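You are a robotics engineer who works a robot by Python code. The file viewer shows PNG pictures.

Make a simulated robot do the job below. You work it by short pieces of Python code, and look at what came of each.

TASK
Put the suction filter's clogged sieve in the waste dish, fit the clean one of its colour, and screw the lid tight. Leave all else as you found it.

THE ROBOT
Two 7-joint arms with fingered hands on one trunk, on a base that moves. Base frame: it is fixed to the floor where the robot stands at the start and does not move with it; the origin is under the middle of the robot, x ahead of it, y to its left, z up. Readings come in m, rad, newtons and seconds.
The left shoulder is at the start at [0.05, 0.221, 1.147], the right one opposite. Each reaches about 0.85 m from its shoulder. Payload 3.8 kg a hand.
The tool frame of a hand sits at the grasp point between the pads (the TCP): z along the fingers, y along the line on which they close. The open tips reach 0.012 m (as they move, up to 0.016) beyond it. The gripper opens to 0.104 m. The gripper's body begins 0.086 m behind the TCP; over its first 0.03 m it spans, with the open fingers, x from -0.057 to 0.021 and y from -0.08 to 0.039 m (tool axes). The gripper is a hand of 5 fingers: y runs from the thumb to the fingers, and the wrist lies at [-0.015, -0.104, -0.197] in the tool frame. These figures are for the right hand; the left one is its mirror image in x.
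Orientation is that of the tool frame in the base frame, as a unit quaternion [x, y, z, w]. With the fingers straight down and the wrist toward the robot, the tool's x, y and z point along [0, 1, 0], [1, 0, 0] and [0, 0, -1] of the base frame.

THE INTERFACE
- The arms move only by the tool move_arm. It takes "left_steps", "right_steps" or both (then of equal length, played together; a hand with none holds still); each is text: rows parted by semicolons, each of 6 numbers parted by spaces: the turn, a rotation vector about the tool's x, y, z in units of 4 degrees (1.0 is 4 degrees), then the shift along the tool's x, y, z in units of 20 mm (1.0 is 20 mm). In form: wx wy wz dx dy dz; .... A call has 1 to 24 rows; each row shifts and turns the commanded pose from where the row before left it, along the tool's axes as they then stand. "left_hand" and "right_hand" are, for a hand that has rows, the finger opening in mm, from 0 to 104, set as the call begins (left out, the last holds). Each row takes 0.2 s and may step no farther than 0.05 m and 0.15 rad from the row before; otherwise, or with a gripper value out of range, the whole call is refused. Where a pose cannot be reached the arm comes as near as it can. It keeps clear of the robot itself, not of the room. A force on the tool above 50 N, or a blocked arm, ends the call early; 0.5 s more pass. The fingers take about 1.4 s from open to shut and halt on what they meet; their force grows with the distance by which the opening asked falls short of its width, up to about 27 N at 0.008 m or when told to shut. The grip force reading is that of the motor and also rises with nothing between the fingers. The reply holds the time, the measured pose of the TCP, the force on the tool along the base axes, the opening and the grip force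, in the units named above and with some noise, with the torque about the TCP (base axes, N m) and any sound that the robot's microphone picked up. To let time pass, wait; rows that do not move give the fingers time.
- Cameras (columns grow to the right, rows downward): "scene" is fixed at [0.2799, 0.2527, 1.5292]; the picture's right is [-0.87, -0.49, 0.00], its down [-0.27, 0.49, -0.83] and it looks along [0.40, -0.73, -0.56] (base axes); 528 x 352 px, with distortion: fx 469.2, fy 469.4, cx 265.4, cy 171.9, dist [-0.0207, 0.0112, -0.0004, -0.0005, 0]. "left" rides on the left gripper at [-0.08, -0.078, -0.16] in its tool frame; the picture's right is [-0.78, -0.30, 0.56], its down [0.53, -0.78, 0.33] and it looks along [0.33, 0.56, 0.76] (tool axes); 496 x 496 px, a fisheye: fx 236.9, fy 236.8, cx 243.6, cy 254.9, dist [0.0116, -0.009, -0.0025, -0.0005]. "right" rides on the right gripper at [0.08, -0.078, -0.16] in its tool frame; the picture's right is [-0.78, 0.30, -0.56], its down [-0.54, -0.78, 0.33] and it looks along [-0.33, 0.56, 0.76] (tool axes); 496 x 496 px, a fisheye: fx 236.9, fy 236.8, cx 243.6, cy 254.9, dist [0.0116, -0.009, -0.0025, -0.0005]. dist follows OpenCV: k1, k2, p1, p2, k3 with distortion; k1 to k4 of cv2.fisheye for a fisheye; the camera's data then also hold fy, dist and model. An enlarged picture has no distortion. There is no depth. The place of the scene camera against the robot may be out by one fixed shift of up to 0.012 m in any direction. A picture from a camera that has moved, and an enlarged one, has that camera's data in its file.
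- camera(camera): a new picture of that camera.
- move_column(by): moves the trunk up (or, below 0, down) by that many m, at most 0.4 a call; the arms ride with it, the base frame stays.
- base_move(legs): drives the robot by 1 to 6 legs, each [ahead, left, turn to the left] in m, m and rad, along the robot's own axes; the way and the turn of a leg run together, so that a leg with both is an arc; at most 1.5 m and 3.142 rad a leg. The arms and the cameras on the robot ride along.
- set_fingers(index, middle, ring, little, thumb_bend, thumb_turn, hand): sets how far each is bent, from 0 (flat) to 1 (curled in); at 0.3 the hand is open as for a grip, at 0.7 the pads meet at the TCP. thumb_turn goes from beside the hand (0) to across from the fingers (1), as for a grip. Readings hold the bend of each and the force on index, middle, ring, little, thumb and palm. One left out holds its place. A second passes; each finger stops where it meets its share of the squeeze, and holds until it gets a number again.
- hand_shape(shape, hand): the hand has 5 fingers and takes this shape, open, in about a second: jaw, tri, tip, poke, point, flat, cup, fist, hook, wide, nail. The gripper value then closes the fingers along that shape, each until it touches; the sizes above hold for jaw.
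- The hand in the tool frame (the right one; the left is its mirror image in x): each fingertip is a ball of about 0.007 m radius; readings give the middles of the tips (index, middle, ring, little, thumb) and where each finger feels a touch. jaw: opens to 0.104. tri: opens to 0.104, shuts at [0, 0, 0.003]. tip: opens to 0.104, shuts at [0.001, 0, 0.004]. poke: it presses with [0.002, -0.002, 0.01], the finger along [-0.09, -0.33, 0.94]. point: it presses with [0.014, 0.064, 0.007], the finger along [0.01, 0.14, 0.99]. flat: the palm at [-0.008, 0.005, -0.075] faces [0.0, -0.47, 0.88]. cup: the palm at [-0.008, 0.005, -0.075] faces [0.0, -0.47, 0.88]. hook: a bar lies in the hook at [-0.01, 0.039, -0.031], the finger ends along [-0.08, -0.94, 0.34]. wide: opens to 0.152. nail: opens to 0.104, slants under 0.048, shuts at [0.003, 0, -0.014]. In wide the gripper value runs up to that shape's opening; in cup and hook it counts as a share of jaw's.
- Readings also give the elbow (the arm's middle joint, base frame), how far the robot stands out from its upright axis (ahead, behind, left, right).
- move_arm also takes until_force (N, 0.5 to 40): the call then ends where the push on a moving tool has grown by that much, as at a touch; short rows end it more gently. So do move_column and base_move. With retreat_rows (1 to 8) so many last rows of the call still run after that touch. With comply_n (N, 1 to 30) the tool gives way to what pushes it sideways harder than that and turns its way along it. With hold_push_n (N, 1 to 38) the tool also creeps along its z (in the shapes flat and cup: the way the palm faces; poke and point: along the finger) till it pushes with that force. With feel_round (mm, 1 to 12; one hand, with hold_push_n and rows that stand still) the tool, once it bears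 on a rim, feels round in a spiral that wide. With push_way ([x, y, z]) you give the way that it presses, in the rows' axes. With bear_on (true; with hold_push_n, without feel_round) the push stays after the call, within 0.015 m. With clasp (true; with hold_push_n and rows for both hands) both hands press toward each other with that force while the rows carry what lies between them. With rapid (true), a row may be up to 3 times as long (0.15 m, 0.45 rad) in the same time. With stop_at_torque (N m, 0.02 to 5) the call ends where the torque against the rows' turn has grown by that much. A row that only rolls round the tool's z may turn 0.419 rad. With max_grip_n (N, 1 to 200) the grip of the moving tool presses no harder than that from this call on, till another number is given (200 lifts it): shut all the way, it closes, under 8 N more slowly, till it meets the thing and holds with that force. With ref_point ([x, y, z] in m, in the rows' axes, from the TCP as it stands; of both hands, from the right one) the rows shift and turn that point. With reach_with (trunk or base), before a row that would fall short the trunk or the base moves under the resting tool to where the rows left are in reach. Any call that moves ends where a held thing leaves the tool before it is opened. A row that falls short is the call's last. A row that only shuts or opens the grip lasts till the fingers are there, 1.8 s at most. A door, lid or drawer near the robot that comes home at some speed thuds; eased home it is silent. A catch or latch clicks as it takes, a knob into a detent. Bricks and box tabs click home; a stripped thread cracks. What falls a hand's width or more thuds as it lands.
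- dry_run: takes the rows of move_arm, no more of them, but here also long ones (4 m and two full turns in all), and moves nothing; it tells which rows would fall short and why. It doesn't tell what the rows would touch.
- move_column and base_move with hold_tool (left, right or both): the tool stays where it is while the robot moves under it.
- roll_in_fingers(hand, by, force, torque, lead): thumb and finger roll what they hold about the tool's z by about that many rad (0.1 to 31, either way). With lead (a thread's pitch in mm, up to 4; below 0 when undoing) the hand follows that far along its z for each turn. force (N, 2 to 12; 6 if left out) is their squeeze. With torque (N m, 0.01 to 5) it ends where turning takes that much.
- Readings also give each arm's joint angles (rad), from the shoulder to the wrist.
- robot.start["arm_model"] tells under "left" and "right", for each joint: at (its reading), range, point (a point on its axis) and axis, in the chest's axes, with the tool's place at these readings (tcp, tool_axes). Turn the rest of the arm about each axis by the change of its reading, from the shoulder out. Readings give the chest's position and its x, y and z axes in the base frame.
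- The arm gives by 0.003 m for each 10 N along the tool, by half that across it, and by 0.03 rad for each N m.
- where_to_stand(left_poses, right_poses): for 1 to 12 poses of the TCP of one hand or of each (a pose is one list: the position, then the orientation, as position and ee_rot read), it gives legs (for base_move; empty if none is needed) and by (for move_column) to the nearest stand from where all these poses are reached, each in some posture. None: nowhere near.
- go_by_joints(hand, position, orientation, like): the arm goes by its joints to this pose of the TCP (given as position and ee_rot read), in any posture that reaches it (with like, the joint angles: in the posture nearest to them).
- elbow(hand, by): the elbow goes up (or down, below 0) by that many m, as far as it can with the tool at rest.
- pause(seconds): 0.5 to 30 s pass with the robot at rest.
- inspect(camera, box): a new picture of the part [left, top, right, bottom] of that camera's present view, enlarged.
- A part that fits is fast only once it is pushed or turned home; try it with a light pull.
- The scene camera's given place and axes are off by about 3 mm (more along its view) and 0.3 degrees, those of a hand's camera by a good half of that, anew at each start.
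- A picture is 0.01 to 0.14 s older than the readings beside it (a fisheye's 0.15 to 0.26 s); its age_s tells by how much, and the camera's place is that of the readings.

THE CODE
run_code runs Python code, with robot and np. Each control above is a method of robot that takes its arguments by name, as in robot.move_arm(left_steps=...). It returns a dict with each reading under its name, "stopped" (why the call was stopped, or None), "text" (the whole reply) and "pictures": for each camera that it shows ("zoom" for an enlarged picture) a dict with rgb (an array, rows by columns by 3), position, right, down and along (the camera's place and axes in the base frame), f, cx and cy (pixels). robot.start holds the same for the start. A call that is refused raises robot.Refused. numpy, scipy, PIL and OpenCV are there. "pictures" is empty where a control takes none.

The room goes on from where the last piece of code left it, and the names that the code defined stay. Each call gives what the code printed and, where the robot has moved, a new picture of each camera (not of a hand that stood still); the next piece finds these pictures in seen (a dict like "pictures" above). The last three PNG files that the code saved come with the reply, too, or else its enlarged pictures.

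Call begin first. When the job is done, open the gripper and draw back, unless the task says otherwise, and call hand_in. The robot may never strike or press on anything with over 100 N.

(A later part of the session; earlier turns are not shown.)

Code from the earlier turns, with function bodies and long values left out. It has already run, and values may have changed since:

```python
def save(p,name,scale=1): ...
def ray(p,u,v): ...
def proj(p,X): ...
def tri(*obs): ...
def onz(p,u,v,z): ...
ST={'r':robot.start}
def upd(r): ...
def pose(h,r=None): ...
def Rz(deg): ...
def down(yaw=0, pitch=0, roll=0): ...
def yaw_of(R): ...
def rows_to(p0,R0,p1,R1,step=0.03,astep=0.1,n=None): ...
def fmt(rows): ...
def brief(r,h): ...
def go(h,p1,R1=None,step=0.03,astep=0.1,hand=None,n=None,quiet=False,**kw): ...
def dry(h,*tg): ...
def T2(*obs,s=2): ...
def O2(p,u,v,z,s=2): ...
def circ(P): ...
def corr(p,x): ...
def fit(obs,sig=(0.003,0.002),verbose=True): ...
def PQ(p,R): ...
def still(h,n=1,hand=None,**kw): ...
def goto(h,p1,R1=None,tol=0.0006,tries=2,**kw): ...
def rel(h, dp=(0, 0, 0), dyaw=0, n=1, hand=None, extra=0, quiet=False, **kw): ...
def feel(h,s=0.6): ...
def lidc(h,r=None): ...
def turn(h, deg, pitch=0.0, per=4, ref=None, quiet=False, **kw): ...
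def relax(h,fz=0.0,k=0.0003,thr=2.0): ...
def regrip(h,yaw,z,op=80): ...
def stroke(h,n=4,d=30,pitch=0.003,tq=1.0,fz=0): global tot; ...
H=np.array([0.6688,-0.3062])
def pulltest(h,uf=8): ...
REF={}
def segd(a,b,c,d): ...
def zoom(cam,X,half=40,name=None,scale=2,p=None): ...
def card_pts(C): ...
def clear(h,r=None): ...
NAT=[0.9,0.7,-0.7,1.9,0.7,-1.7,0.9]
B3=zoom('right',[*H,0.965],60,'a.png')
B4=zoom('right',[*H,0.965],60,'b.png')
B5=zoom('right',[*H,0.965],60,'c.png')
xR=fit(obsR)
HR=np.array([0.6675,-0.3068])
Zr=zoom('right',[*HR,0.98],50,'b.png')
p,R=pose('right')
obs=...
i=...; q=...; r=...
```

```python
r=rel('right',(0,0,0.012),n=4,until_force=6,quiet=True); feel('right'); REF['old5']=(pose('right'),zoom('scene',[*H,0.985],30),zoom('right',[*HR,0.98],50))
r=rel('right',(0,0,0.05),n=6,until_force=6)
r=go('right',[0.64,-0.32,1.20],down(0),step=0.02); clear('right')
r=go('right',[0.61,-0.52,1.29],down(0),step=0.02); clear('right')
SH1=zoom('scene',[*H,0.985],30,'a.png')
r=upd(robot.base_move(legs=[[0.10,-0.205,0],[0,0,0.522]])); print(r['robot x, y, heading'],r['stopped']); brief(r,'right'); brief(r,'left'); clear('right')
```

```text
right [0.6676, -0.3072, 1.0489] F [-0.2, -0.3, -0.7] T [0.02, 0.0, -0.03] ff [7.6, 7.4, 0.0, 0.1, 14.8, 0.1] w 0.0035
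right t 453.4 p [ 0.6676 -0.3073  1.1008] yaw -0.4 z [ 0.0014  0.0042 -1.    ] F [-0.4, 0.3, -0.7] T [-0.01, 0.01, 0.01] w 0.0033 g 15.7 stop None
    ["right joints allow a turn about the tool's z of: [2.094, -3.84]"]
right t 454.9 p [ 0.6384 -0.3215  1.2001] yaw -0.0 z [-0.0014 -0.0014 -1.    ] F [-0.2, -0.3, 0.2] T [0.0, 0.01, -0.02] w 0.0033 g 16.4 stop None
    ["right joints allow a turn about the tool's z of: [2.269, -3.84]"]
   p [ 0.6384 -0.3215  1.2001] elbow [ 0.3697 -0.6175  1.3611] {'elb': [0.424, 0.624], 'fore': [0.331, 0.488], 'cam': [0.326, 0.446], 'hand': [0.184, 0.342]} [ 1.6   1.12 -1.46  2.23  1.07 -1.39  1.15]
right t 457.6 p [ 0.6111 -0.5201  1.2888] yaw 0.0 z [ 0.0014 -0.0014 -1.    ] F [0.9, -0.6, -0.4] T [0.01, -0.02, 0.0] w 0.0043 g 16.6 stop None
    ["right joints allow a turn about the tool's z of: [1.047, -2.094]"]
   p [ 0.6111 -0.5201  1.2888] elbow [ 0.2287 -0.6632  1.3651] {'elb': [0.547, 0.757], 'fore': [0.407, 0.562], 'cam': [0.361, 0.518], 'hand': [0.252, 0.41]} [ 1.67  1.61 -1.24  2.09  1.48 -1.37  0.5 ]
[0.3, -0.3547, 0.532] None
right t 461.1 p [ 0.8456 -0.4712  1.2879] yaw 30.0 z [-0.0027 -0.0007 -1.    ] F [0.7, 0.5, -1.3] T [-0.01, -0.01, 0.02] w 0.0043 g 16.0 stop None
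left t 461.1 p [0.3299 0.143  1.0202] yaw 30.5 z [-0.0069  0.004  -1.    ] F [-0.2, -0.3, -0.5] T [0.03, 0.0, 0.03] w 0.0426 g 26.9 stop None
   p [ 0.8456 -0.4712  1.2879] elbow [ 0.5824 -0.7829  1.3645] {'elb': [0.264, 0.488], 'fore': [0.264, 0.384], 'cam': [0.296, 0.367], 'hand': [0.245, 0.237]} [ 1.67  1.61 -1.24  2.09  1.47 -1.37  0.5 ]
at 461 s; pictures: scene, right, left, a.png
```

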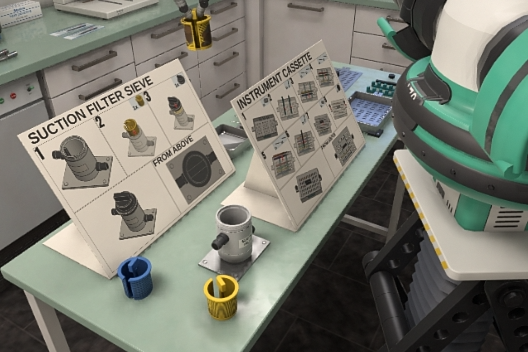

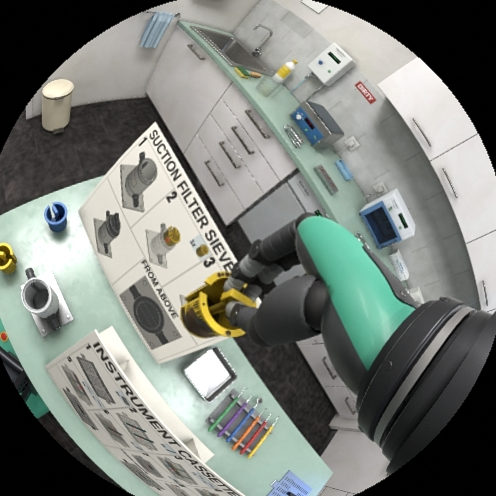

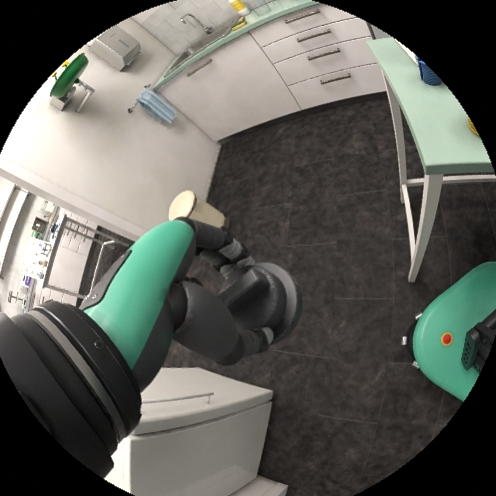

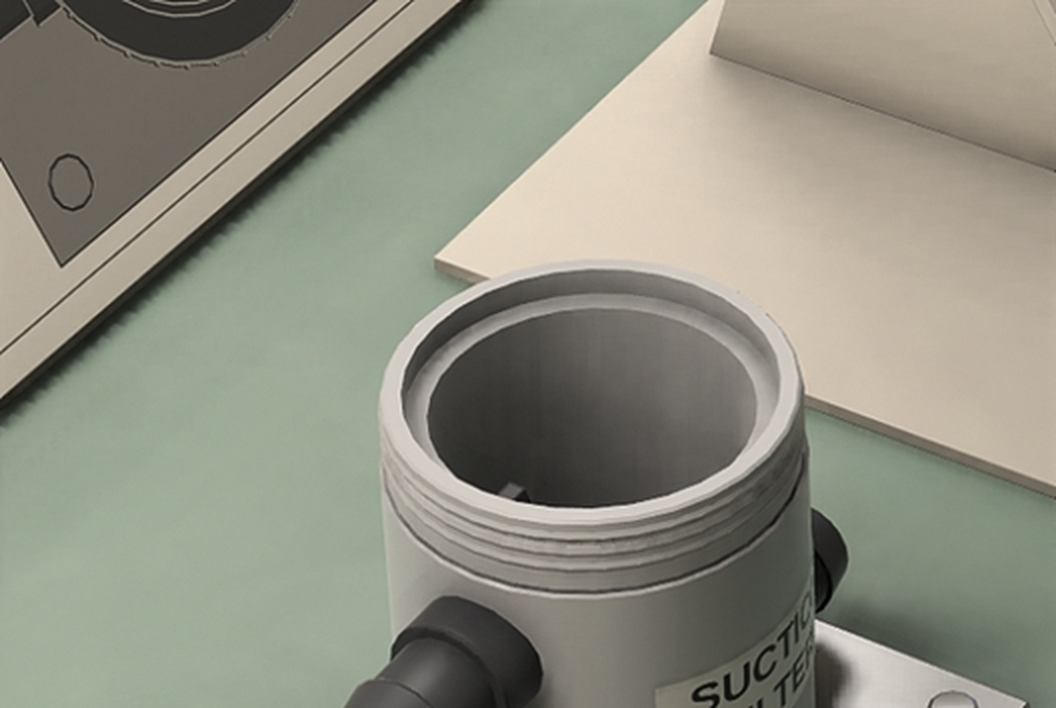

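```python
D=np.array([0.911,-0.653])
r=go('right',[*D,1.28],down(65),step=0.02,astep=0.07); clear('right'); print(r['right_fingertips'])
for z in (1.2,1.12):
    r=go('right',[*D,z],down(65),step=0.02,quiet=True); o=clear('right')
if ST['r']['right_elbow'][2]<1.36:
    r=upd(robot.elbow(hand='right',by=1.40-ST['r']['right_elbow'][2])); clear('right')
upd(robot.pause(seconds=0.5))
Zr=zoom('right',[*D,0.95],70,'a.png')
dry('right',([*D,1.03],down(65)),([*D,0.98],down(65)),([*D,0.94],down(65)))
```

```text
right t 463.7 p [ 0.9082 -0.6505  1.2813] yaw 64.9 z [ 0.0024  0.0015 -1.    ] F [0.2, 0.1, -0.6] T [0.0, 0.0, 0.0] w 0.0043 g 16.0 stop None
    ["right joints allow a turn about the tool's z of: [2.094, -0.698]"]
   p [ 0.9082 -0.6505  1.2813] elbow [ 0.572  -0.7914  1.3643] {'elb': [0.27, 0.5], 'fore': [0.257, 0.386], 'cam': [0.296, 0.352], 'hand': [0.28, 0.232]} [ 1.62  1.66 -1.24  1.37  1.98 -1.51 -0.83]
[[0.0084, 0.0088, 0.0036], [-0.0089, 0.0089, 0.0039], [-0.0247, -0.0032, -0.0664], [-0.0368, -0.0064, -0.0707], [-0.0005, -0.0088, 0.0021]]
   p [ 0.9121 -0.6537  1.1983] elbow [ 0.5543 -0.7996  1.3575] {'elb': [0.276, 0.515], 'fore': [0.225, 0.321], 'cam': [0.217, 0.288], 'hand': [0.227, 0.164]} [ 1.5   1.73 -1.39  1.42  2.08 -1.29 -0.95]
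   p [ 0.9109 -0.6557  1.1198] elbow [ 0.5569 -0.8024  1.3539] {'elb': [0.272, 0.513], 'fore': [0.18, 0.268], 'cam': [0.145, 0.241], 'hand': [0.193, 0.12]} [ 1.42  1.73 -1.53  1.43  2.17 -1.11 -1.08]
   p [ 0.9098 -0.6552  1.1211] elbow [ 0.5625 -0.7938  1.3926] {'elb': [0.298, 0.521], 'fore': [0.194, 0.269], 'cam': [0.145, 0.242], 'hand': [0.192, 0.12]} [ 0.59  1.8  -0.88  1.43  2.42 -1.   -1.19]
every row is in reach
right fingertips at the last pose, as now bent (base frame): [[0.909, -0.641, 0.935], [0.924, -0.647, 0.934], [0.934, -0.665, 1.005], [0.944, -0.672, 1.01], [0.911, -0.66, 0.937]]
at 469 s; pictures: scene, right, a.png
```

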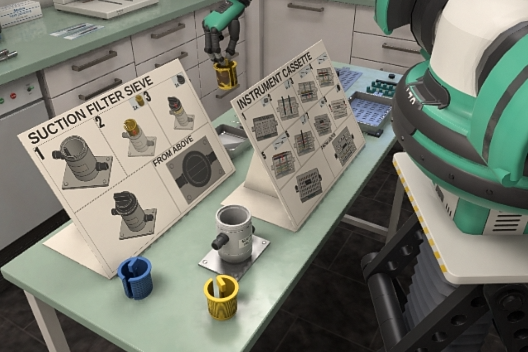

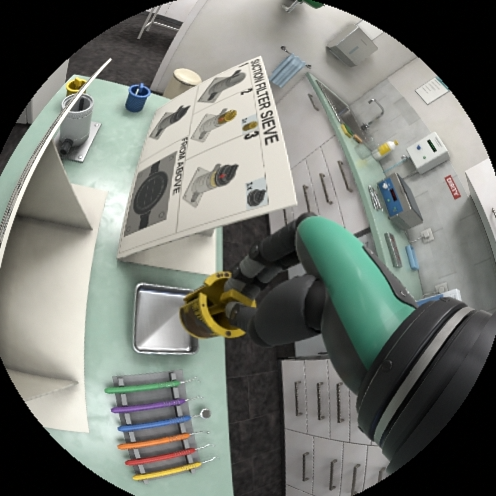

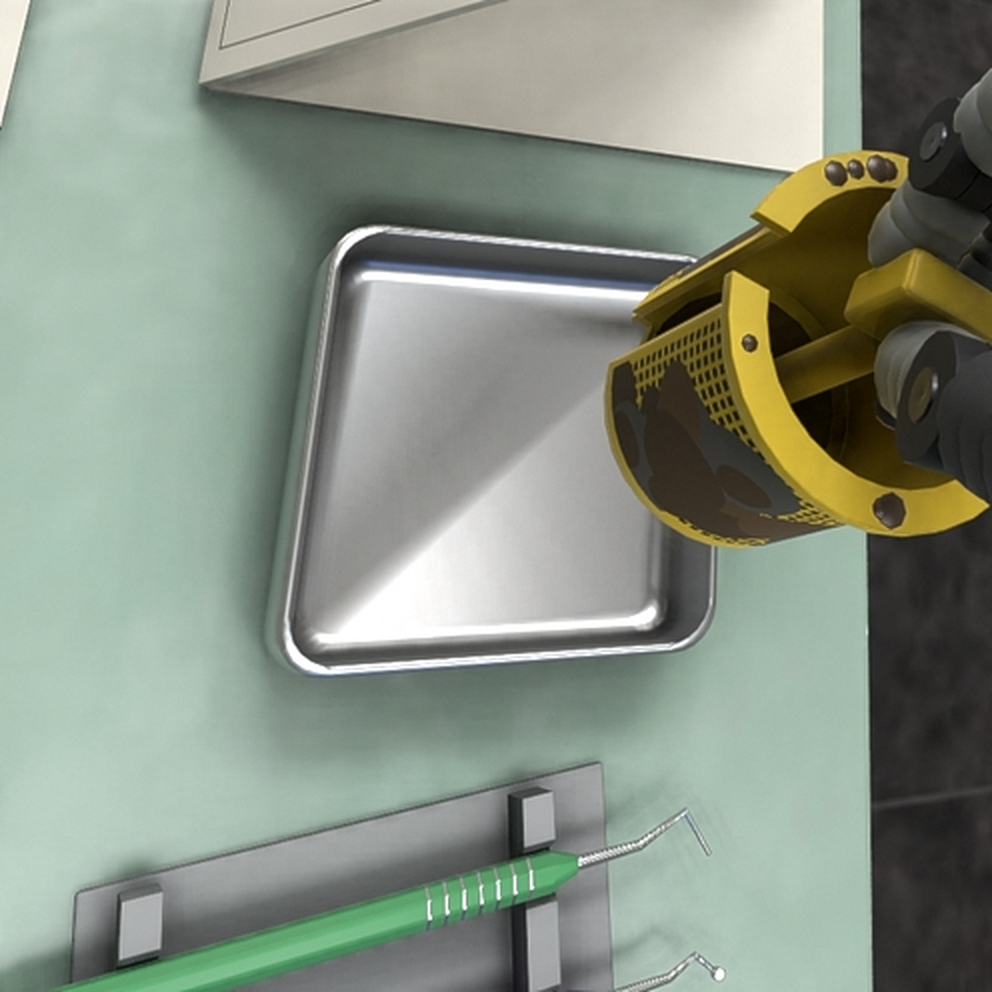

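```python
print([O2(Zr,u,v,0.906) for u,v in [(352,235),(300,662),(700,638)]])
ok=True
for z in (1.06,1.01,0.975):
    r=go('right',[*D,z],down(65),step=0.015,until_force=6,quiet=True); o=clear('right')
    if r['stopped'] or o['fore'][0]<0.07: ok=False; print(r['stopped']); break
if ok:
    feel('right')
    r=go('right',[*D,0.94],down(65),step=0.002,until_force=2.5); clear('right'); r=feel('right')
Zr=zoom('right',[*D,0.92],70,'a.png'); Zs=zoom('scene',[*D,0.93],35,'b.png')
```

```text
[array([ 0.8601, -0.6008,  0.906 ]), array([ 0.8597, -0.7044,  0.906 ]), array([ 0.9603, -0.7066,  0.906 ])]
   p [ 0.9114 -0.6501  1.0584] elbow [ 0.5755 -0.7898  1.369 ] {'elb': [0.272, 0.499], 'fore': [0.147, 0.232], 'cam': [0.095, 0.211], 'hand': [0.171, 0.103]} [ 0.56  1.71 -0.96  1.39  2.43 -0.9  -1.26]
   p [ 0.9111 -0.6527  1.0109] elbow [ 0.5848 -0.7845  1.3499] {'elb': [0.251, 0.481], 'fore': [0.112, 0.219], 'cam': [0.069, 0.198], 'hand': [0.152, 0.104]} [ 0.54  1.64 -1.03  1.33  2.48 -0.83 -1.37]
   p [ 0.9143 -0.6552  0.975 ] elbow [ 0.5924 -0.7749  1.326 ] {'elb': [0.228, 0.461], 'fore': [0.085, 0.214], 'cam': [0.072, 0.186], 'hand': [0.146, 0.108]} [ 0.51  1.57 -1.05  1.25  2.51 -0.81 -1.44]
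right [0.9143, -0.6551, 0.9752] F [-1.4, 0.5, -0.5] T [-0.01, 0.02, -0.02] ff [7.3, 7.7, 0.0, 0.1, 15.0, 0.0] w 0.0039
right t 480.2 p [ 0.911  -0.6532  0.9531] yaw 65.0 z [ 0.0024  0.0015 -1.    ] F [-0.1, -0.7, 1.6] T [0.0, 0.0, 0.0] w 0.0035 g 16.4 stop stopped in row 14 (right hand): the force on the tool changed by as much as was asked; the commanded pose now lies on the row's line, as far along as the tool got
    ["right joints allow a turn about the tool's z of: [0.524, -1.047]", "stopped in row 14 (right hand): the force on the tool changed by as much as was asked; the commanded pose now lies on the row's line, as far along as the tool got"]
   p [ 0.911  -0.6532  0.9531] elbow [ 0.5973 -0.7753  1.3181] {'elb': [0.218, 0.455], 'fore': [0.07, 0.21], 'cam': [0.077, 0.18], 'hand': [0.141, 0.108]} [ 0.49  1.52 -1.06  1.22  2.52 -0.78 -1.48]
right [0.9113, -0.6518, 0.9527] F [-0.1, 1.0, 1.1] T [0.01, -0.03, -0.01] ff [6.7, 7.9, 0.0, 0.0, 15.1, 0.1] w 0.0035
at 481 s; pictures: scene, right, a.png, b.png
```

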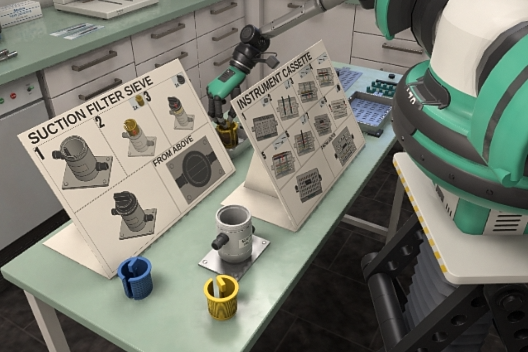

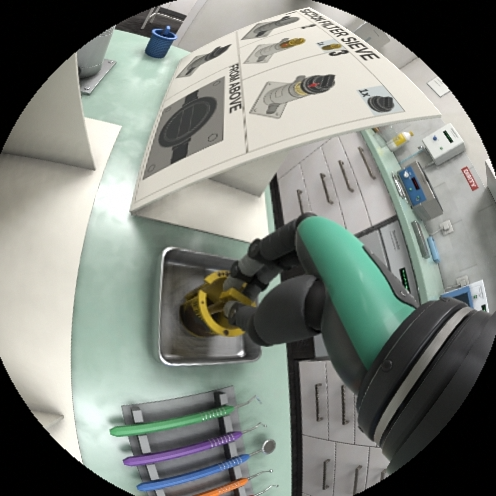

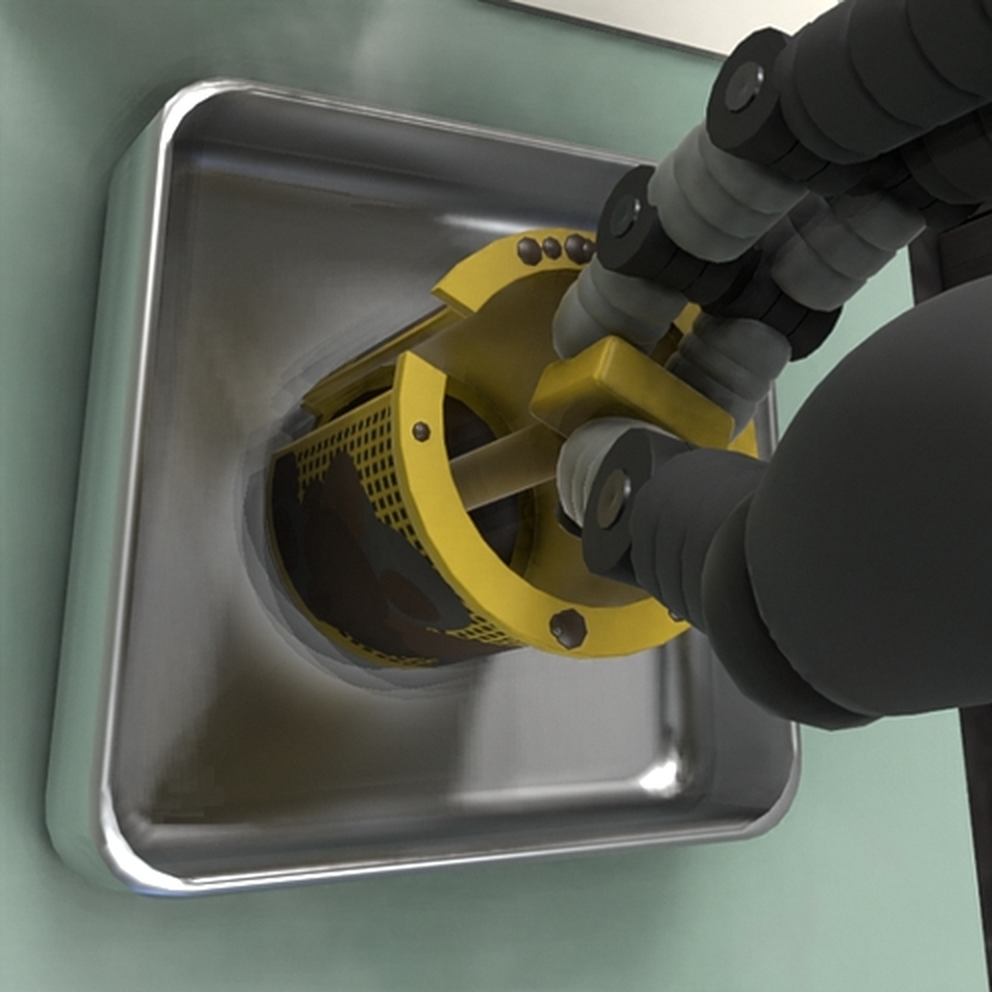

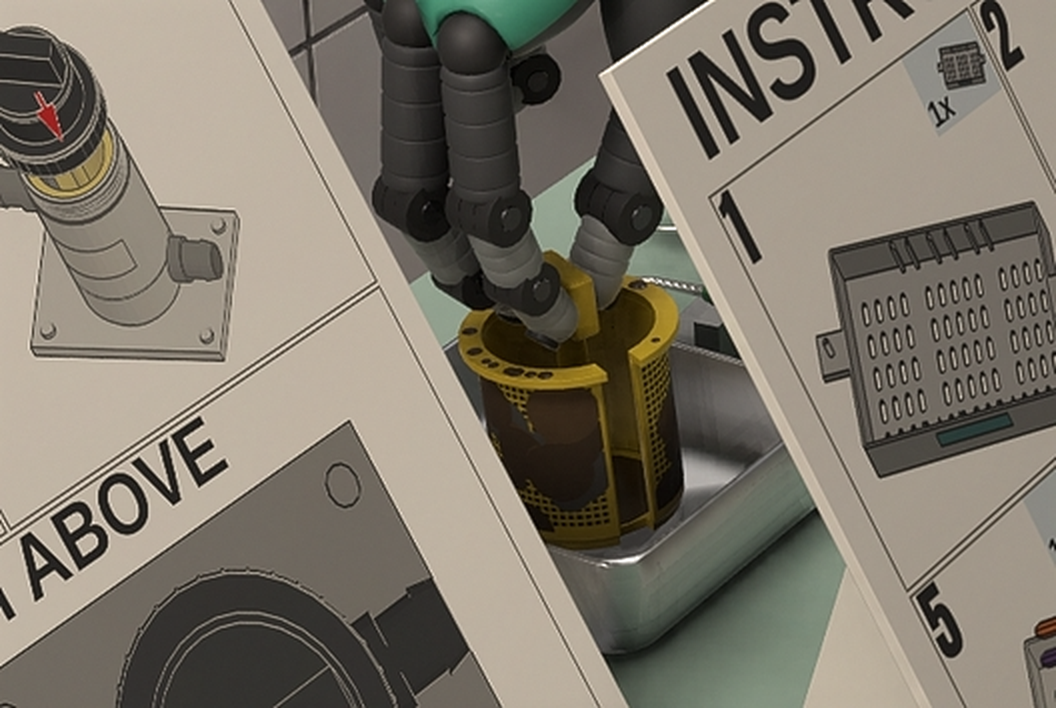

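```python
r=still('right',5,hand=22); print(r['right_fingertips'],r['right_finger forces'])
r=rel('right',(0,0,0.025),n=5,until_force=5); clear('right')
for z in (1.02,1.08,1.16):
    r=go('right',[*D,z],down(65),step=0.02,until_force=8,quiet=True); o=clear('right')
    if r['stopped']: print(r['stopped']); break
upd(robot.pause(seconds=0.5)); Zr=zoom('right',[*D,0.92],45,'a.png')
r=go('right',[*D,1.28],down(60),step=0.025); clear('right')
```

```text
[[0.0092, 0.0168, 0.0044], [-0.009, 0.0186, 0.004], [-0.0247, -0.0066, -0.0548], [-0.0363, -0.0076, -0.0615], [-0.0003, -0.0196, 0.0031]] [0.0, 0.0, 0.0, 0.0, 0.1, 0.0]
right t 484.8 p [ 0.9114 -0.6538  0.9766] yaw 65.0 z [ 0.0024  0.0015 -1.    ] F [0.6, 0.2, 0.4] T [-0.02, -0.01, -0.02] w 0.0226 g 0.1 stop None
    ["right joints allow a turn about the tool's z of: [0.524, -1.222]"]
   p [ 0.9114 -0.6538  0.9766] elbow [ 0.5909 -0.7798  1.3301] {'elb': [0.232, 0.466], 'fore': [0.086, 0.214], 'cam': [0.068, 0.188], 'hand': [0.143, 0.106]} [ 0.5   1.58 -1.04  1.27  2.52 -0.8  -1.44]
   p [ 0.9086 -0.6516  1.0197] elbow [ 0.5811 -0.7844  1.3569] {'elb': [0.259, 0.487], 'fore': [0.119, 0.22], 'cam': [0.071, 0.201], 'hand': [0.155, 0.103]} [ 0.52  1.66 -1.    1.36  2.48 -0.83 -1.34]
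   p [ 0.9129 -0.655   1.0794] elbow [ 0.5696 -0.793   1.3789] {'elb': [0.283, 0.509], 'fore': [0.162, 0.246], 'cam': [0.11, 0.222], 'hand': [0.179, 0.11]} [ 0.56  1.75 -0.94  1.4   2.45 -0.92 -1.26]
   p [ 0.9107 -0.6531  1.1589] elbow [ 0.5551 -0.7922  1.4003] {'elb': [0.309, 0.53], 'fore': [0.221, 0.292], 'cam': [0.179, 0.262], 'hand': [0.207, 0.137]} [ 0.6   1.83 -0.8   1.44  2.39 -1.06 -1.12]
right t 495.5 p [ 0.9117 -0.6508  1.2825] yaw 59.7 z [-0.0009  0.0044 -1.    ] F [-0.1, 0.1, -0.4] T [0.0, -0.05, -0.01] w 0.0226 g 0.1 stop None
    ["right joints allow a turn about the tool's z of: [3.665, -0.175]"]
   p [ 0.9117 -0.6508  1.2825] elbow [ 0.5473 -0.7922  1.4345] {'elb': [0.341, 0.552], 'fore': [0.306, 0.386], 'cam': [0.298, 0.349], 'hand': [0.282, 0.233]} [ 0.56  1.9  -0.5   1.4   2.32 -1.26 -0.88]
at 495 s; pictures: scene, right, a.png
```

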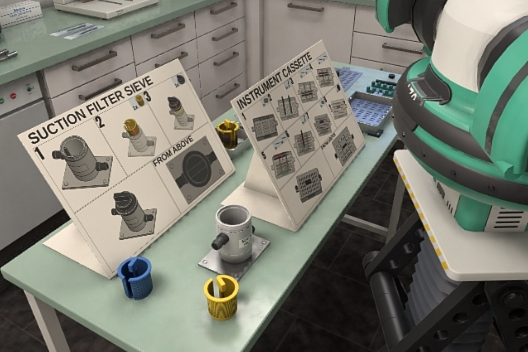

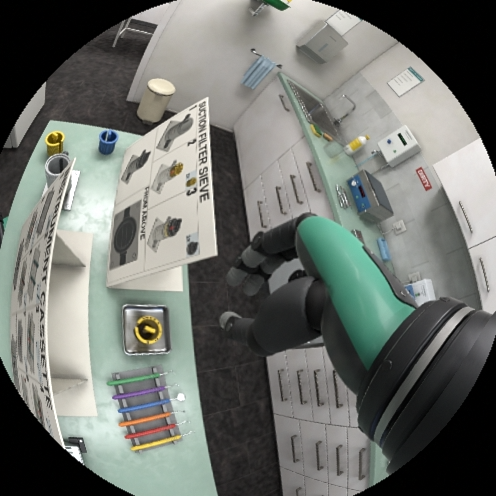

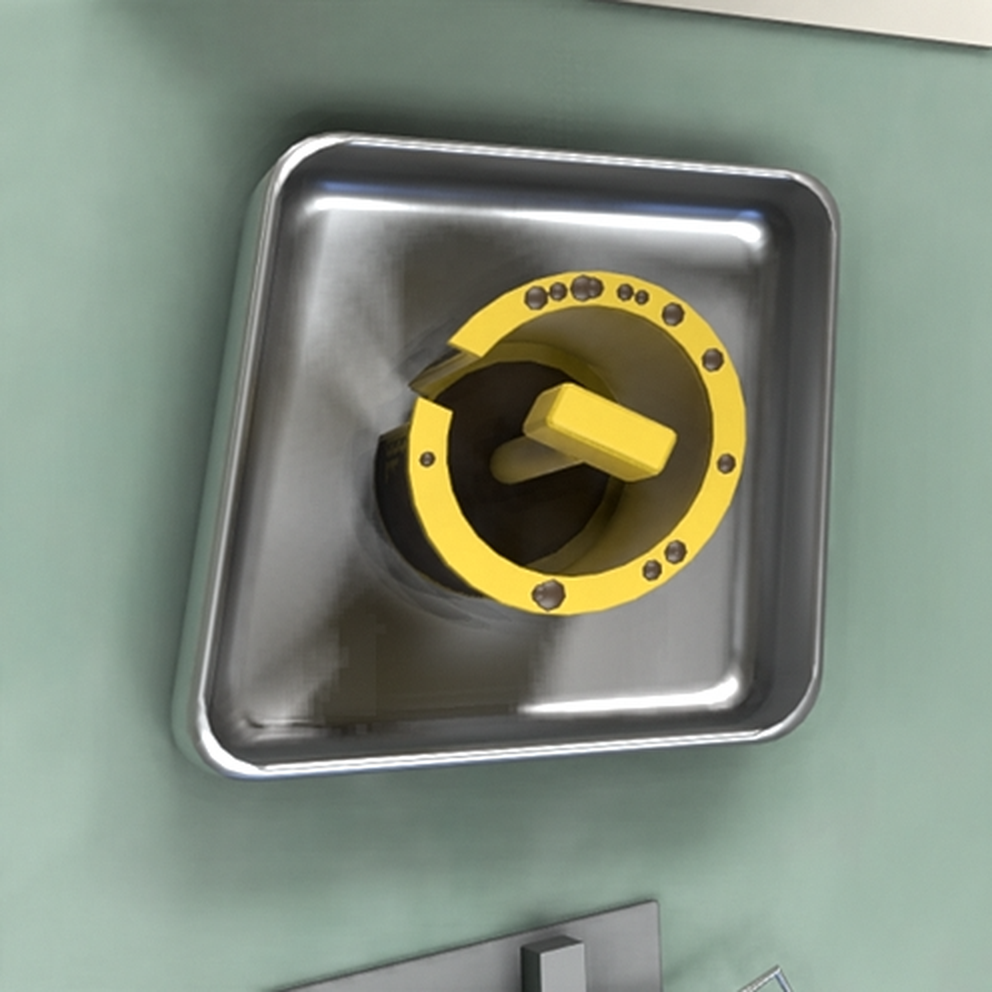

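```python
r=go('right',[0.83,-0.48,1.30],down(30),step=0.025); clear('right')
r=upd(robot.base_move(legs=[[0,0,-0.532],[-0.08,0.225,0]])); print(r['robot x, y, heading'],r['stopped']); brief(r,'right'); brief(r,'left'); clear('right')
r=upd(robot.go_by_joints(hand='right',position=[0.58,-0.38,1.26],orientation=list(map(float,down(0).as_quat())),like=NAT)); brief(r,'right'); clear('right')
r=go('right',[0.62,-0.25,1.22],down(-20)); clear('right')
YS=np.array([0.616,-0.181])
print(robot.where_to_stand(right_poses=[PQ([*YS,0.95],down(-122)),PQ([*YS,1.07],down(-122)),PQ([*HR,0.99],down(0)),PQ([*HR,1.07],down(0))])['text'])
dry('right',([0.62,-0.22,1.12],down(-60)),([*YS,1.08],down(-122)),([*YS,1.0],down(-122)),([*YS,0.945],down(-122)))
```

```text
right t 497.6 p [ 0.8306 -0.4833  1.2989] yaw 30.0 z [-0.0023 -0.0079 -1.    ] F [-0.8, 0.0, -0.5] T [-0.03, 0.0, 0.01] w 0.0226 g 0.0 stop None
    ["right joints allow a turn about the tool's z of: [2.793, -3.142]"]
   p [ 0.8306 -0.4833  1.2989] elbow [ 0.4962 -0.7467  1.5462] {'elb': [0.463, 0.637], 'fore': [0.345, 0.402], 'cam': [0.307, 0.384], 'hand': [0.248, 0.254]} [ 0.38  2.34 -0.3   2.12  2.07 -0.74  0.31]
[0.2207, -0.1249, -0.002] None
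right t 501.2 p [ 0.6117 -0.5053  1.299 ] yaw -0.3 z [-0.0028 -0.0056 -1.    ] F [-0.2, 0.5, 0.1] T [-0.04, 0.02, -0.01] w 0.0226 g 0.1 stop None
left t 501.2 p [0.4984 0.2882 1.0185] yaw 0.0 z [-0.0014  0.0014 -1.    ] F [-0.4, 0.9, -0.8] T [-0.05, -0.02, 0.01] w 0.0425 g 26.7 stop None
   p [ 0.6117 -0.5053  1.299 ] elbow [ 0.1864 -0.5661  1.5482] {'elb': [0.68, 0.869], 'fore': [0.415, 0.567], 'cam': [0.369, 0.522], 'hand': [0.26, 0.415]} [ 0.38  2.33 -0.3   2.12  2.07 -0.74  0.31]
right t 503.8 p [ 0.5796 -0.3799  1.2596] yaw 0.0 z [ 0.  0. -1.] F [0.2, 0.3, -0.7] T [0.01, -0.02, 0.0] w 0.0226 g 0.0 stop None
   p [ 0.5796 -0.3799  1.2596] elbow [ 0.306  -0.6264  1.2946] {'elb': [0.444, 0.652], 'fore': [0.402, 0.57], 'cam': [0.379, 0.527], 'hand': [0.248, 0.422]} [ 0.6   1.27 -0.13  2.45  1.25 -1.68  0.87]
right t 505.4 p [ 0.62   -0.2521  1.2211] yaw -20.0 z [-0.0016 -0.0011 -1.    ] F [-0.6, 0.7, -0.3] T [0.01, -0.02, -0.02] w 0.0226 g 0.0 stop None
    ["right joints allow a turn about the tool's z of: [1.92, -4.363]"]
   p [ 0.62   -0.2521  1.2211] elbow [ 0.4588 -0.5313  1.303 ] {'elb': [0.318, 0.515], 'fore': [0.318, 0.511], 'cam': [0.392, 0.442], 'hand': [0.249, 0.372]} [ 1.31  0.77 -1.08  2.28  0.92 -2.    1.54]
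legs: []
by: -0.1
right hand would fall short: row 3, 4 (row 3: joint 3, 7 at its end (1 is at the shoulder); short by 0.072 m and 0.035 rad; another posture of the arm reaches the last pose; with reach_with the robot looks for a place from which the rows are in reach)
right fingertips at the last pose, as now bent (base frame): [[0.615, -0.199, 0.94], [0.6, -0.189, 0.94], [0.599, -0.159, 0.999], [0.59, -0.153, 1.006], [0.627, -0.162, 0.941]]
at 505 s; pictures: scene, right, left
```

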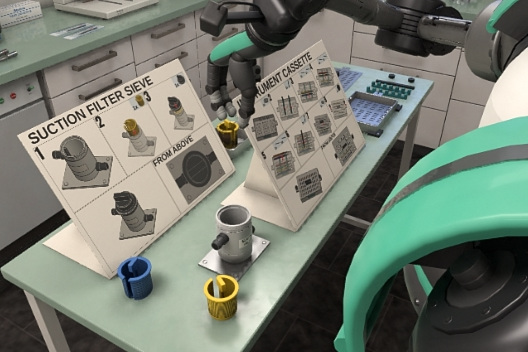

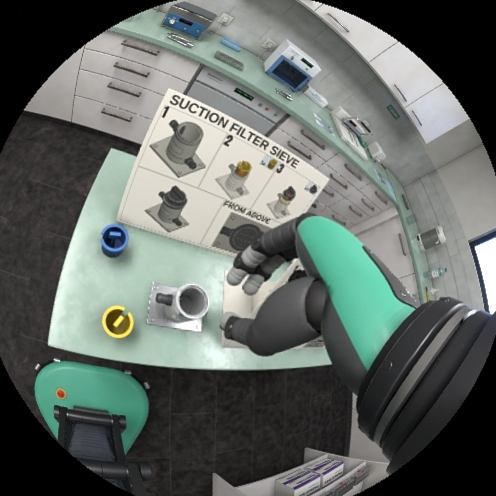

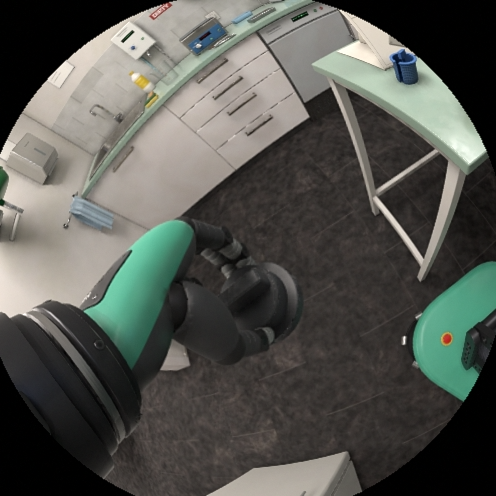

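```python
r=upd(robot.move_column(by=-0.11,hold_tool='right')); brief(r,'right'); brief(r,'left'); print(r['chest position'],r['trunk travel left (down, up)']); clear('right')
r=go('right',[0.62,-0.22,1.12],down(-20)); clear('right')
dry('right',([0.62,-0.20,1.08],down(-70)),([*YS,1.05],down(-122)),([*YS,1.0],down(-122)),([*YS,0.945],down(-122)))
```

```text
right t 507.6 p [ 0.6213 -0.2523  1.2227] yaw -20.0 z [ 0.  0. -1.] F [-0.1, 0.5, -0.2] T [-0.02, 0.06, -0.03] w 0.0226 g 0.1 stop None
left t 507.6 p [0.4989 0.2859 0.9097] yaw 0.0 z [-0.0028  0.0028 -1.    ] F [-1.3, -1.0, -0.5] T [-0.03, -0.01, 0.0] w 0.0425 g 26.8 stop None
[0.2081, -0.1266, 1.2443] [-0.313, 0.143]
   p [ 0.6213 -0.2523  1.2227] elbow [ 0.4674 -0.5309  1.2951] {'elb': [0.306, 0.504], 'fore': [0.306, 0.504], 'cam': [0.392, 0.443], 'hand': [0.25, 0.372]} [ 1.81  0.77 -1.17  2.17  1.31 -2.01  1.58]
right t 508.8 p [ 0.62   -0.2176  1.1174] yaw -20.0 z [ 0.0011 -0.0016 -1.    ] F [0.2, -0.3, 0.6] T [-0.03, -0.03, 0.01] w 0.0226 g 0.1 stop None
    ["right joints allow a turn about the tool's z of: [1.92, -4.538]"]
   p [ 0.62   -0.2176  1.1174] elbow [ 0.4751 -0.5238  1.3037] {'elb': [0.304, 0.501], 'fore': [0.294, 0.464], 'cam': [0.358, 0.396], 'hand': [0.231, 0.325]} [ 1.87  0.74 -1.57  2.27  1.19 -1.76  1.82]
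right hand would fall short: row 4 (row 4: joint 3, 7 at its end (1 is at the shoulder); short by 0.056 m and 0.017 rad; another posture of the arm reaches the last pose; with reach_with the robot looks for a place from which the rows are in reach)
right fingertips at the last pose, as now bent (base frame): [[0.613, -0.202, 0.942], [0.598, -0.192, 0.942], [0.598, -0.163, 1.001], [0.589, -0.156, 1.008], [0.625, -0.166, 0.943]]
at 509 s; pictures: scene, right, left
```

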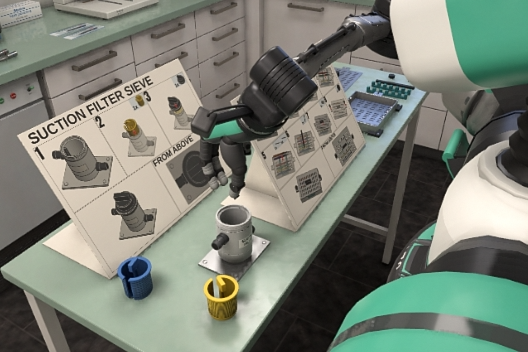

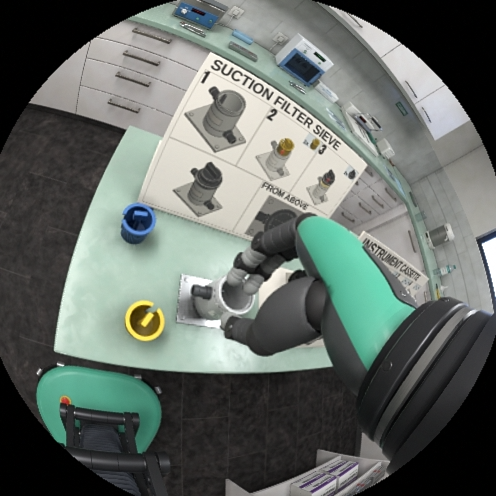

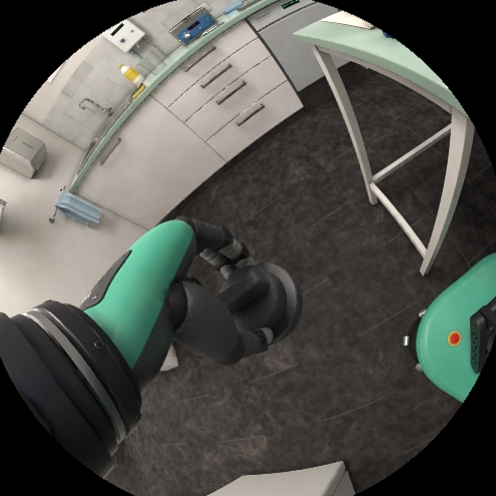

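```python
r=upd(robot.move_column(by=-0.08,hold_tool='right')); brief(r,'right'); brief(r,'left'); print(r['chest position'],r['stands out']); clear('right')
dry('right',([0.62,-0.20,1.08],down(-70)),([*YS,1.05],down(-122)),([*YS,1.0],down(-122)),([*YS,0.945],down(-122)))
dry('right',([*HR,1.08],down(0)),([*HR,0.985],down(0)))
```

```text
right t 510.7 p [ 0.6208 -0.2183  1.1185] yaw -20.0 z [ 0.  0. -1.] F [-0.2, -0.1, -0.6] T [0.01, 0.02, 0.02] w 0.0226 g 0.1 stop None
left t 510.7 p [0.4981 0.2868 0.8306] yaw 0.0 z [ 0.      0.0028 -1.    ] F [-0.1, -0.9, -0.2] T [0.0, 0.01, -0.01] w 0.0425 g 27.1 stop None
[0.2284, -0.127, 1.1683] [0.451, 0.381, 0.536, 0.447]
   p [ 0.6208 -0.2183  1.1185] elbow [ 0.4893 -0.5179  1.2518] {'elb': [0.265, 0.465], 'fore': [0.265, 0.463], 'cam': [0.357, 0.395], 'hand': [0.23, 0.325]} [ 2.05  0.72 -1.39  2.22  1.4  -1.9   1.76]
every row is in reach
right fingertips at the last pose, as now bent (base frame): [[0.613, -0.201, 0.941], [0.598, -0.191, 0.941], [0.597, -0.161, 1.0], [0.589, -0.155, 1.007], [0.625, -0.165, 0.942]]
every row is in reach
right fingertips at the last pose, as now bent (base frame): [[0.684, -0.298, 0.981], [0.684, -0.316, 0.981], [0.659, -0.332, 1.04], [0.658, -0.343, 1.047], [0.647, -0.307, 0.982]]
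at 511 s; pictures: scene, left
```

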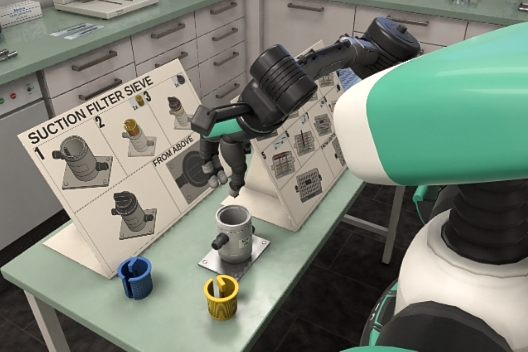

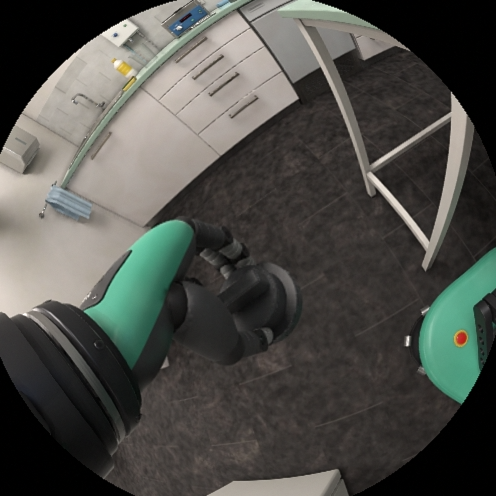

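```python
r=go('right',[0.62,-0.20,1.08],down(-60),step=0.02); clear('right')
upd(robot.pause(seconds=0.7)); C1v=zoom('right',[*YS,0.93],50,'a.png')
r=go('right',[*YS,1.04],down(-122),step=0.02); clear('right')
r=goto('right',[*YS,1.0],down(-122),step=0.015,tries=1); clear('right')
upd(robot.pause(seconds=0.7)); C2v=zoom('right',[*YS,0.935],50,'b.png')
```

```text
right t 512.5 p [ 0.6192 -0.2002  1.0791] yaw -60.3 z [ 0.0049 -0.0028 -1.    ] F [-0.8, 0.6, 1.4] T [-0.01, 0.0, 0.0] w 0.0226 g 0.0 stop None
    ["right joints allow a turn about the tool's z of: [1.222, -5.236]"]
   p [ 0.6192 -0.2002  1.0791] elbow [ 0.4808 -0.4296  1.345 ] {'elb': [0.322, 0.513], 'fore': [0.306, 0.413], 'cam': [0.355, 0.313], 'hand': [0.246, 0.317]} [ 2.43  0.38 -1.89  2.    1.8  -1.83  2.48]
right t 516.1 p [ 0.6151 -0.1807  1.0409] yaw -122.4 z [-0.0038  0.0011 -1.    ] F [-0.4, 0.6, 0.0] T [0.07, 0.03, 0.01] w 0.0226 g 0.1 stop None
    ["right joints allow a turn about the tool's z of: [0.175, -6.283]"]
   p [ 0.6151 -0.1807  1.0409] elbow [ 0.46   -0.3011  1.3814] {'elb': [0.382, 0.546], 'fore': [0.332, 0.305], 'cam': [0.272, 0.226], 'hand': [0.272, 0.302]} [ 2.62 -0.09 -2.41  1.58  2.64 -1.68  3.02]
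right t 518.8 p [ 0.6159 -0.1801  0.9993] yaw -121.8 z [ 0.0036  0.0052 -1.    ] F [-0.1, 0.0, 0.0] T [0.0, 0.01, -0.03] w 0.0226 g 0.1 stop None
    ["right joints allow a turn about the tool's z of: [0.0, -2.793]"]
   p [ 0.6159 -0.1801  0.9993] elbow [ 0.4666 -0.286   1.3716] {'elb': [0.376, 0.536], 'fore': [0.325, 0.289], 'cam': [0.269, 0.209], 'hand': [0.264, 0.284]} [ 2.58 -0.14 -2.47  1.62  2.66 -1.56  3.01]
at 519 s; pictures: scene, right, a.png, b.png
```

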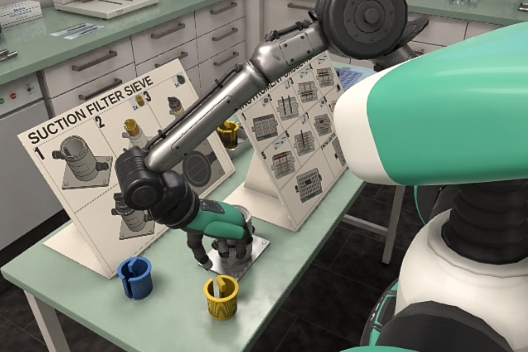

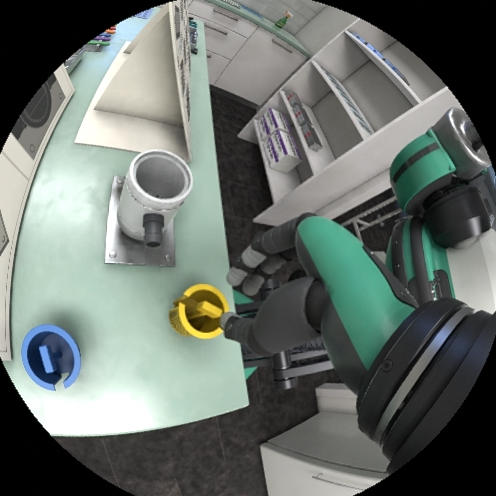

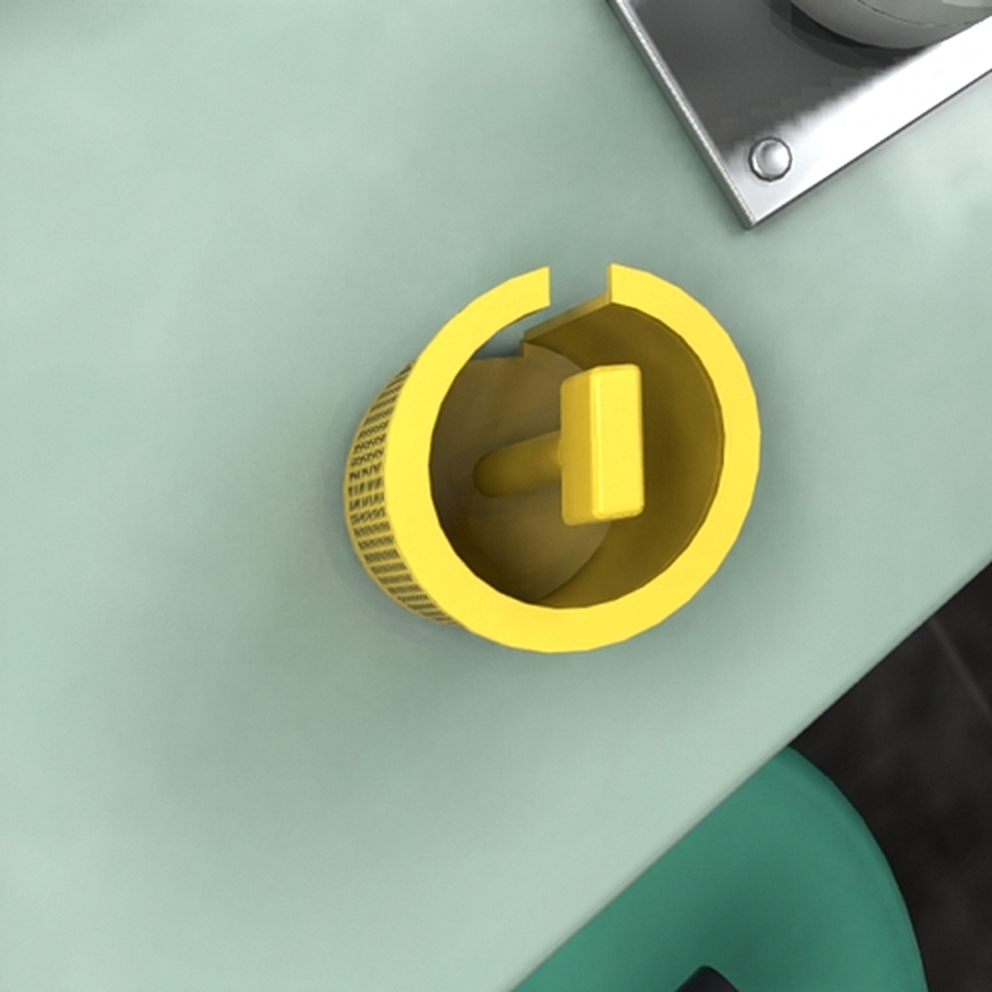

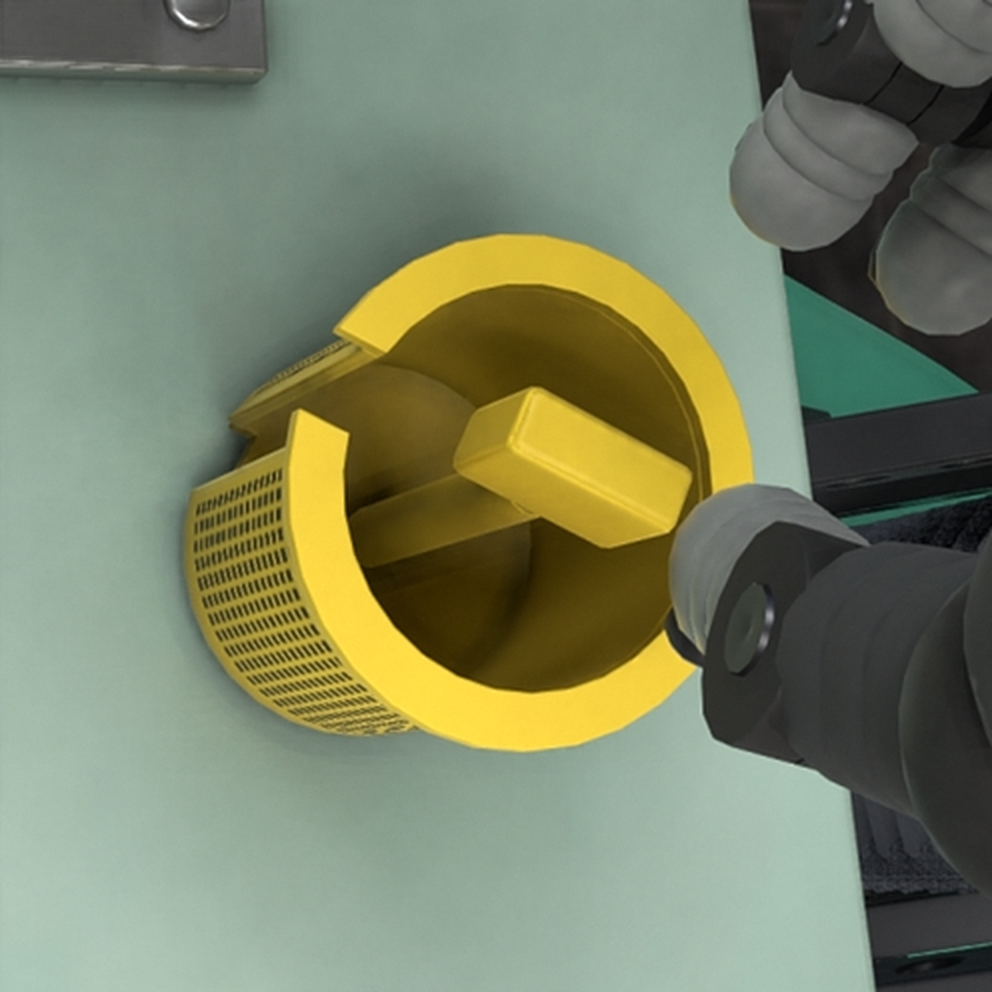

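```python
tb=[T2((C1v,640,366),(C2v,535,390)),T2((C1v,594,368),(C2v,511,445)),T2((C1v,642,512),(C2v,692,475)),T2((C1v,597,518),(C2v,671,530))]
for x in tb: print(x)
print(np.mean([x[0] for x in tb],0))
sl=[T2((C1v,611,264),(C2v,336,329)),T2((C1v,549,267),(C2v,299,409)),T2((C1v,611,302),(C2v,383,351)),T2((C1v,549,305),(C2v,349,433))]
for x in sl: print(x)
rim2=[(336,329),(400,270),(510,234),(640,275),(720,365),(751,460),(640,715),(520,751),(400,710),(310,590),(286,460),(299,409)]
for z in (0.933,0.936,0.939):
    c,R_,e=circ([O2(C2v,u,v,z) for u,v in rim2]); m=(O2(C2v,336,329,z)+O2(C2v,299,409,z))/2
    t=np.mean([O2(C2v,u,v,z+0.0175) for u,v in [(535,390),(511,445),(692,475),(671,530)]],0)
    print(z,c,R_,e,'slot dir',np.degrees(np.arctan2(m[1]-c[1],m[0]-c[0])),'tab',t)
# old sieve in the housing, for the same measures
rim3=[(426,325),(480,277),(570,254),(660,290),(720,365),(738,450),(690,590),(620,637),(540,645),(450,590),(395,510),(385,430),(394,384)]
for z in (0.975,0.977):
    c,R_,e=circ([O2(B3,u,v,z) for u,v in rim3]); m=(O2(B3,463,344,z)+O2(B3,429,402,z))/2
    print(z,c,R_,e,np.degrees(np.arctan2(m[1]-c[1],m[0]-c[0])))
```

```text
(array([ 0.62  , -0.1881,  0.9466]), [0.0012, 0.0012])
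(array([ 0.6238, -0.1821,  0.947 ]), [0.0011, 0.0011])
(array([ 0.6016, -0.177 ,  0.9466]), [0.0011, 0.0011])
(array([ 0.605 , -0.1712,  0.9463]), [0.0011, 0.0011])
[ 0.6126 -0.1796  0.9466]
(array([ 0.635 , -0.1994,  0.9273]), [0.0011, 0.0011])
(array([ 0.6402, -0.1905,  0.9279]), [0.0011, 0.0011])
(array([ 0.6296, -0.1964,  0.9271]), [0.0009, 0.0009])
(array([ 0.635 , -0.1872,  0.9286]), [0.001, 0.001])
0.933 [ 0.6153 -0.1784] 0.029300923176734925 0.0003389032695762448 slot dir -30.620345162126384 tab [ 0.6153 -0.1782  0.9505]
0.936 [ 0.6168 -0.1781] 0.028914367462003848 0.0003344322501901316 slot dir -30.62034516212698 tab [ 0.6169 -0.1779  0.9535]
0.939 [ 0.6182 -0.1778] 0.028527811747282552 0.0003299612308167166 slot dir -30.620345162125513 tab [ 0.6184 -0.1776  0.9565]
0.975 [ 0.6669 -0.3069] 0.02934466329545986 0.0009920536303928973 89.61113454292497
0.977 [ 0.6663 -0.3062] 0.029105797497364815 0.0009839783057624604 89.61113454292267
at 519 s; pictures: none, as the robot has not moved
```

```python
YS=np.array([0.6160,-0.1783]); YY=-120.6
r=goto('right',[*YS,0.975],down(YY),step=0.01,tries=1); clear('right')
r=go('right',[*YS,0.951],down(YY),step=0.003,until_force=3); r=feel('right'); clear('right')
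p,R=pose('right')
C3v=zoom('right',p+R.apply([0,0,0.0105]),50,'a.png'); Zs=zoom('scene',[*YS,0.94],35,'b.png')
```

```text
right t 521.4 p [ 0.615  -0.1794  0.975 ] yaw -120.4 z [-0.0009  0.0044 -1.    ] F [0.2, -0.3, -0.1] T [0.03, -0.01, 0.0] w 0.0226 g 0.1 stop None
    ["right joints allow a turn about the tool's z of: [0.0, -2.793]"]
   p [ 0.615  -0.1794  0.975 ] elbow [ 0.4736 -0.2807  1.363 ] {'elb': [0.368, 0.525], 'fore': [0.321, 0.281], 'cam': [0.271, 0.198], 'hand': [0.261, 0.274]} [ 2.55 -0.18 -2.49  1.63  2.65 -1.51  3.01]
right t 523.6 p [ 0.6157 -0.1767  0.9505] yaw -120.4 z [-0.0009  0.0044 -1.    ] F [-0.6, -0.1, -0.2] T [-0.02, 0.01, -0.02] w 0.0226 g 0.1 stop None
    ["right joints allow a turn about the tool's z of: [0.0, -2.793]"]
right [0.6157, -0.1767, 0.9506] F [0.1, -0.1, -0.8] T [-0.03, 0.0, 0.01] ff [0.0, 0.1, 0.0, 0.1, 0.0, 0.1] w 0.0226
   p [ 0.6157 -0.1767  0.9506] elbow [ 0.4798 -0.2745  1.3494] {'elb': [0.359, 0.514], 'fore': [0.316, 0.27], 'cam': [0.274, 0.187], 'hand': [0.26, 0.262]} [ 2.5  -0.21 -2.51  1.62  2.64 -1.46  3.02]
at 524 s; pictures: scene, right, a.png, b.png
```

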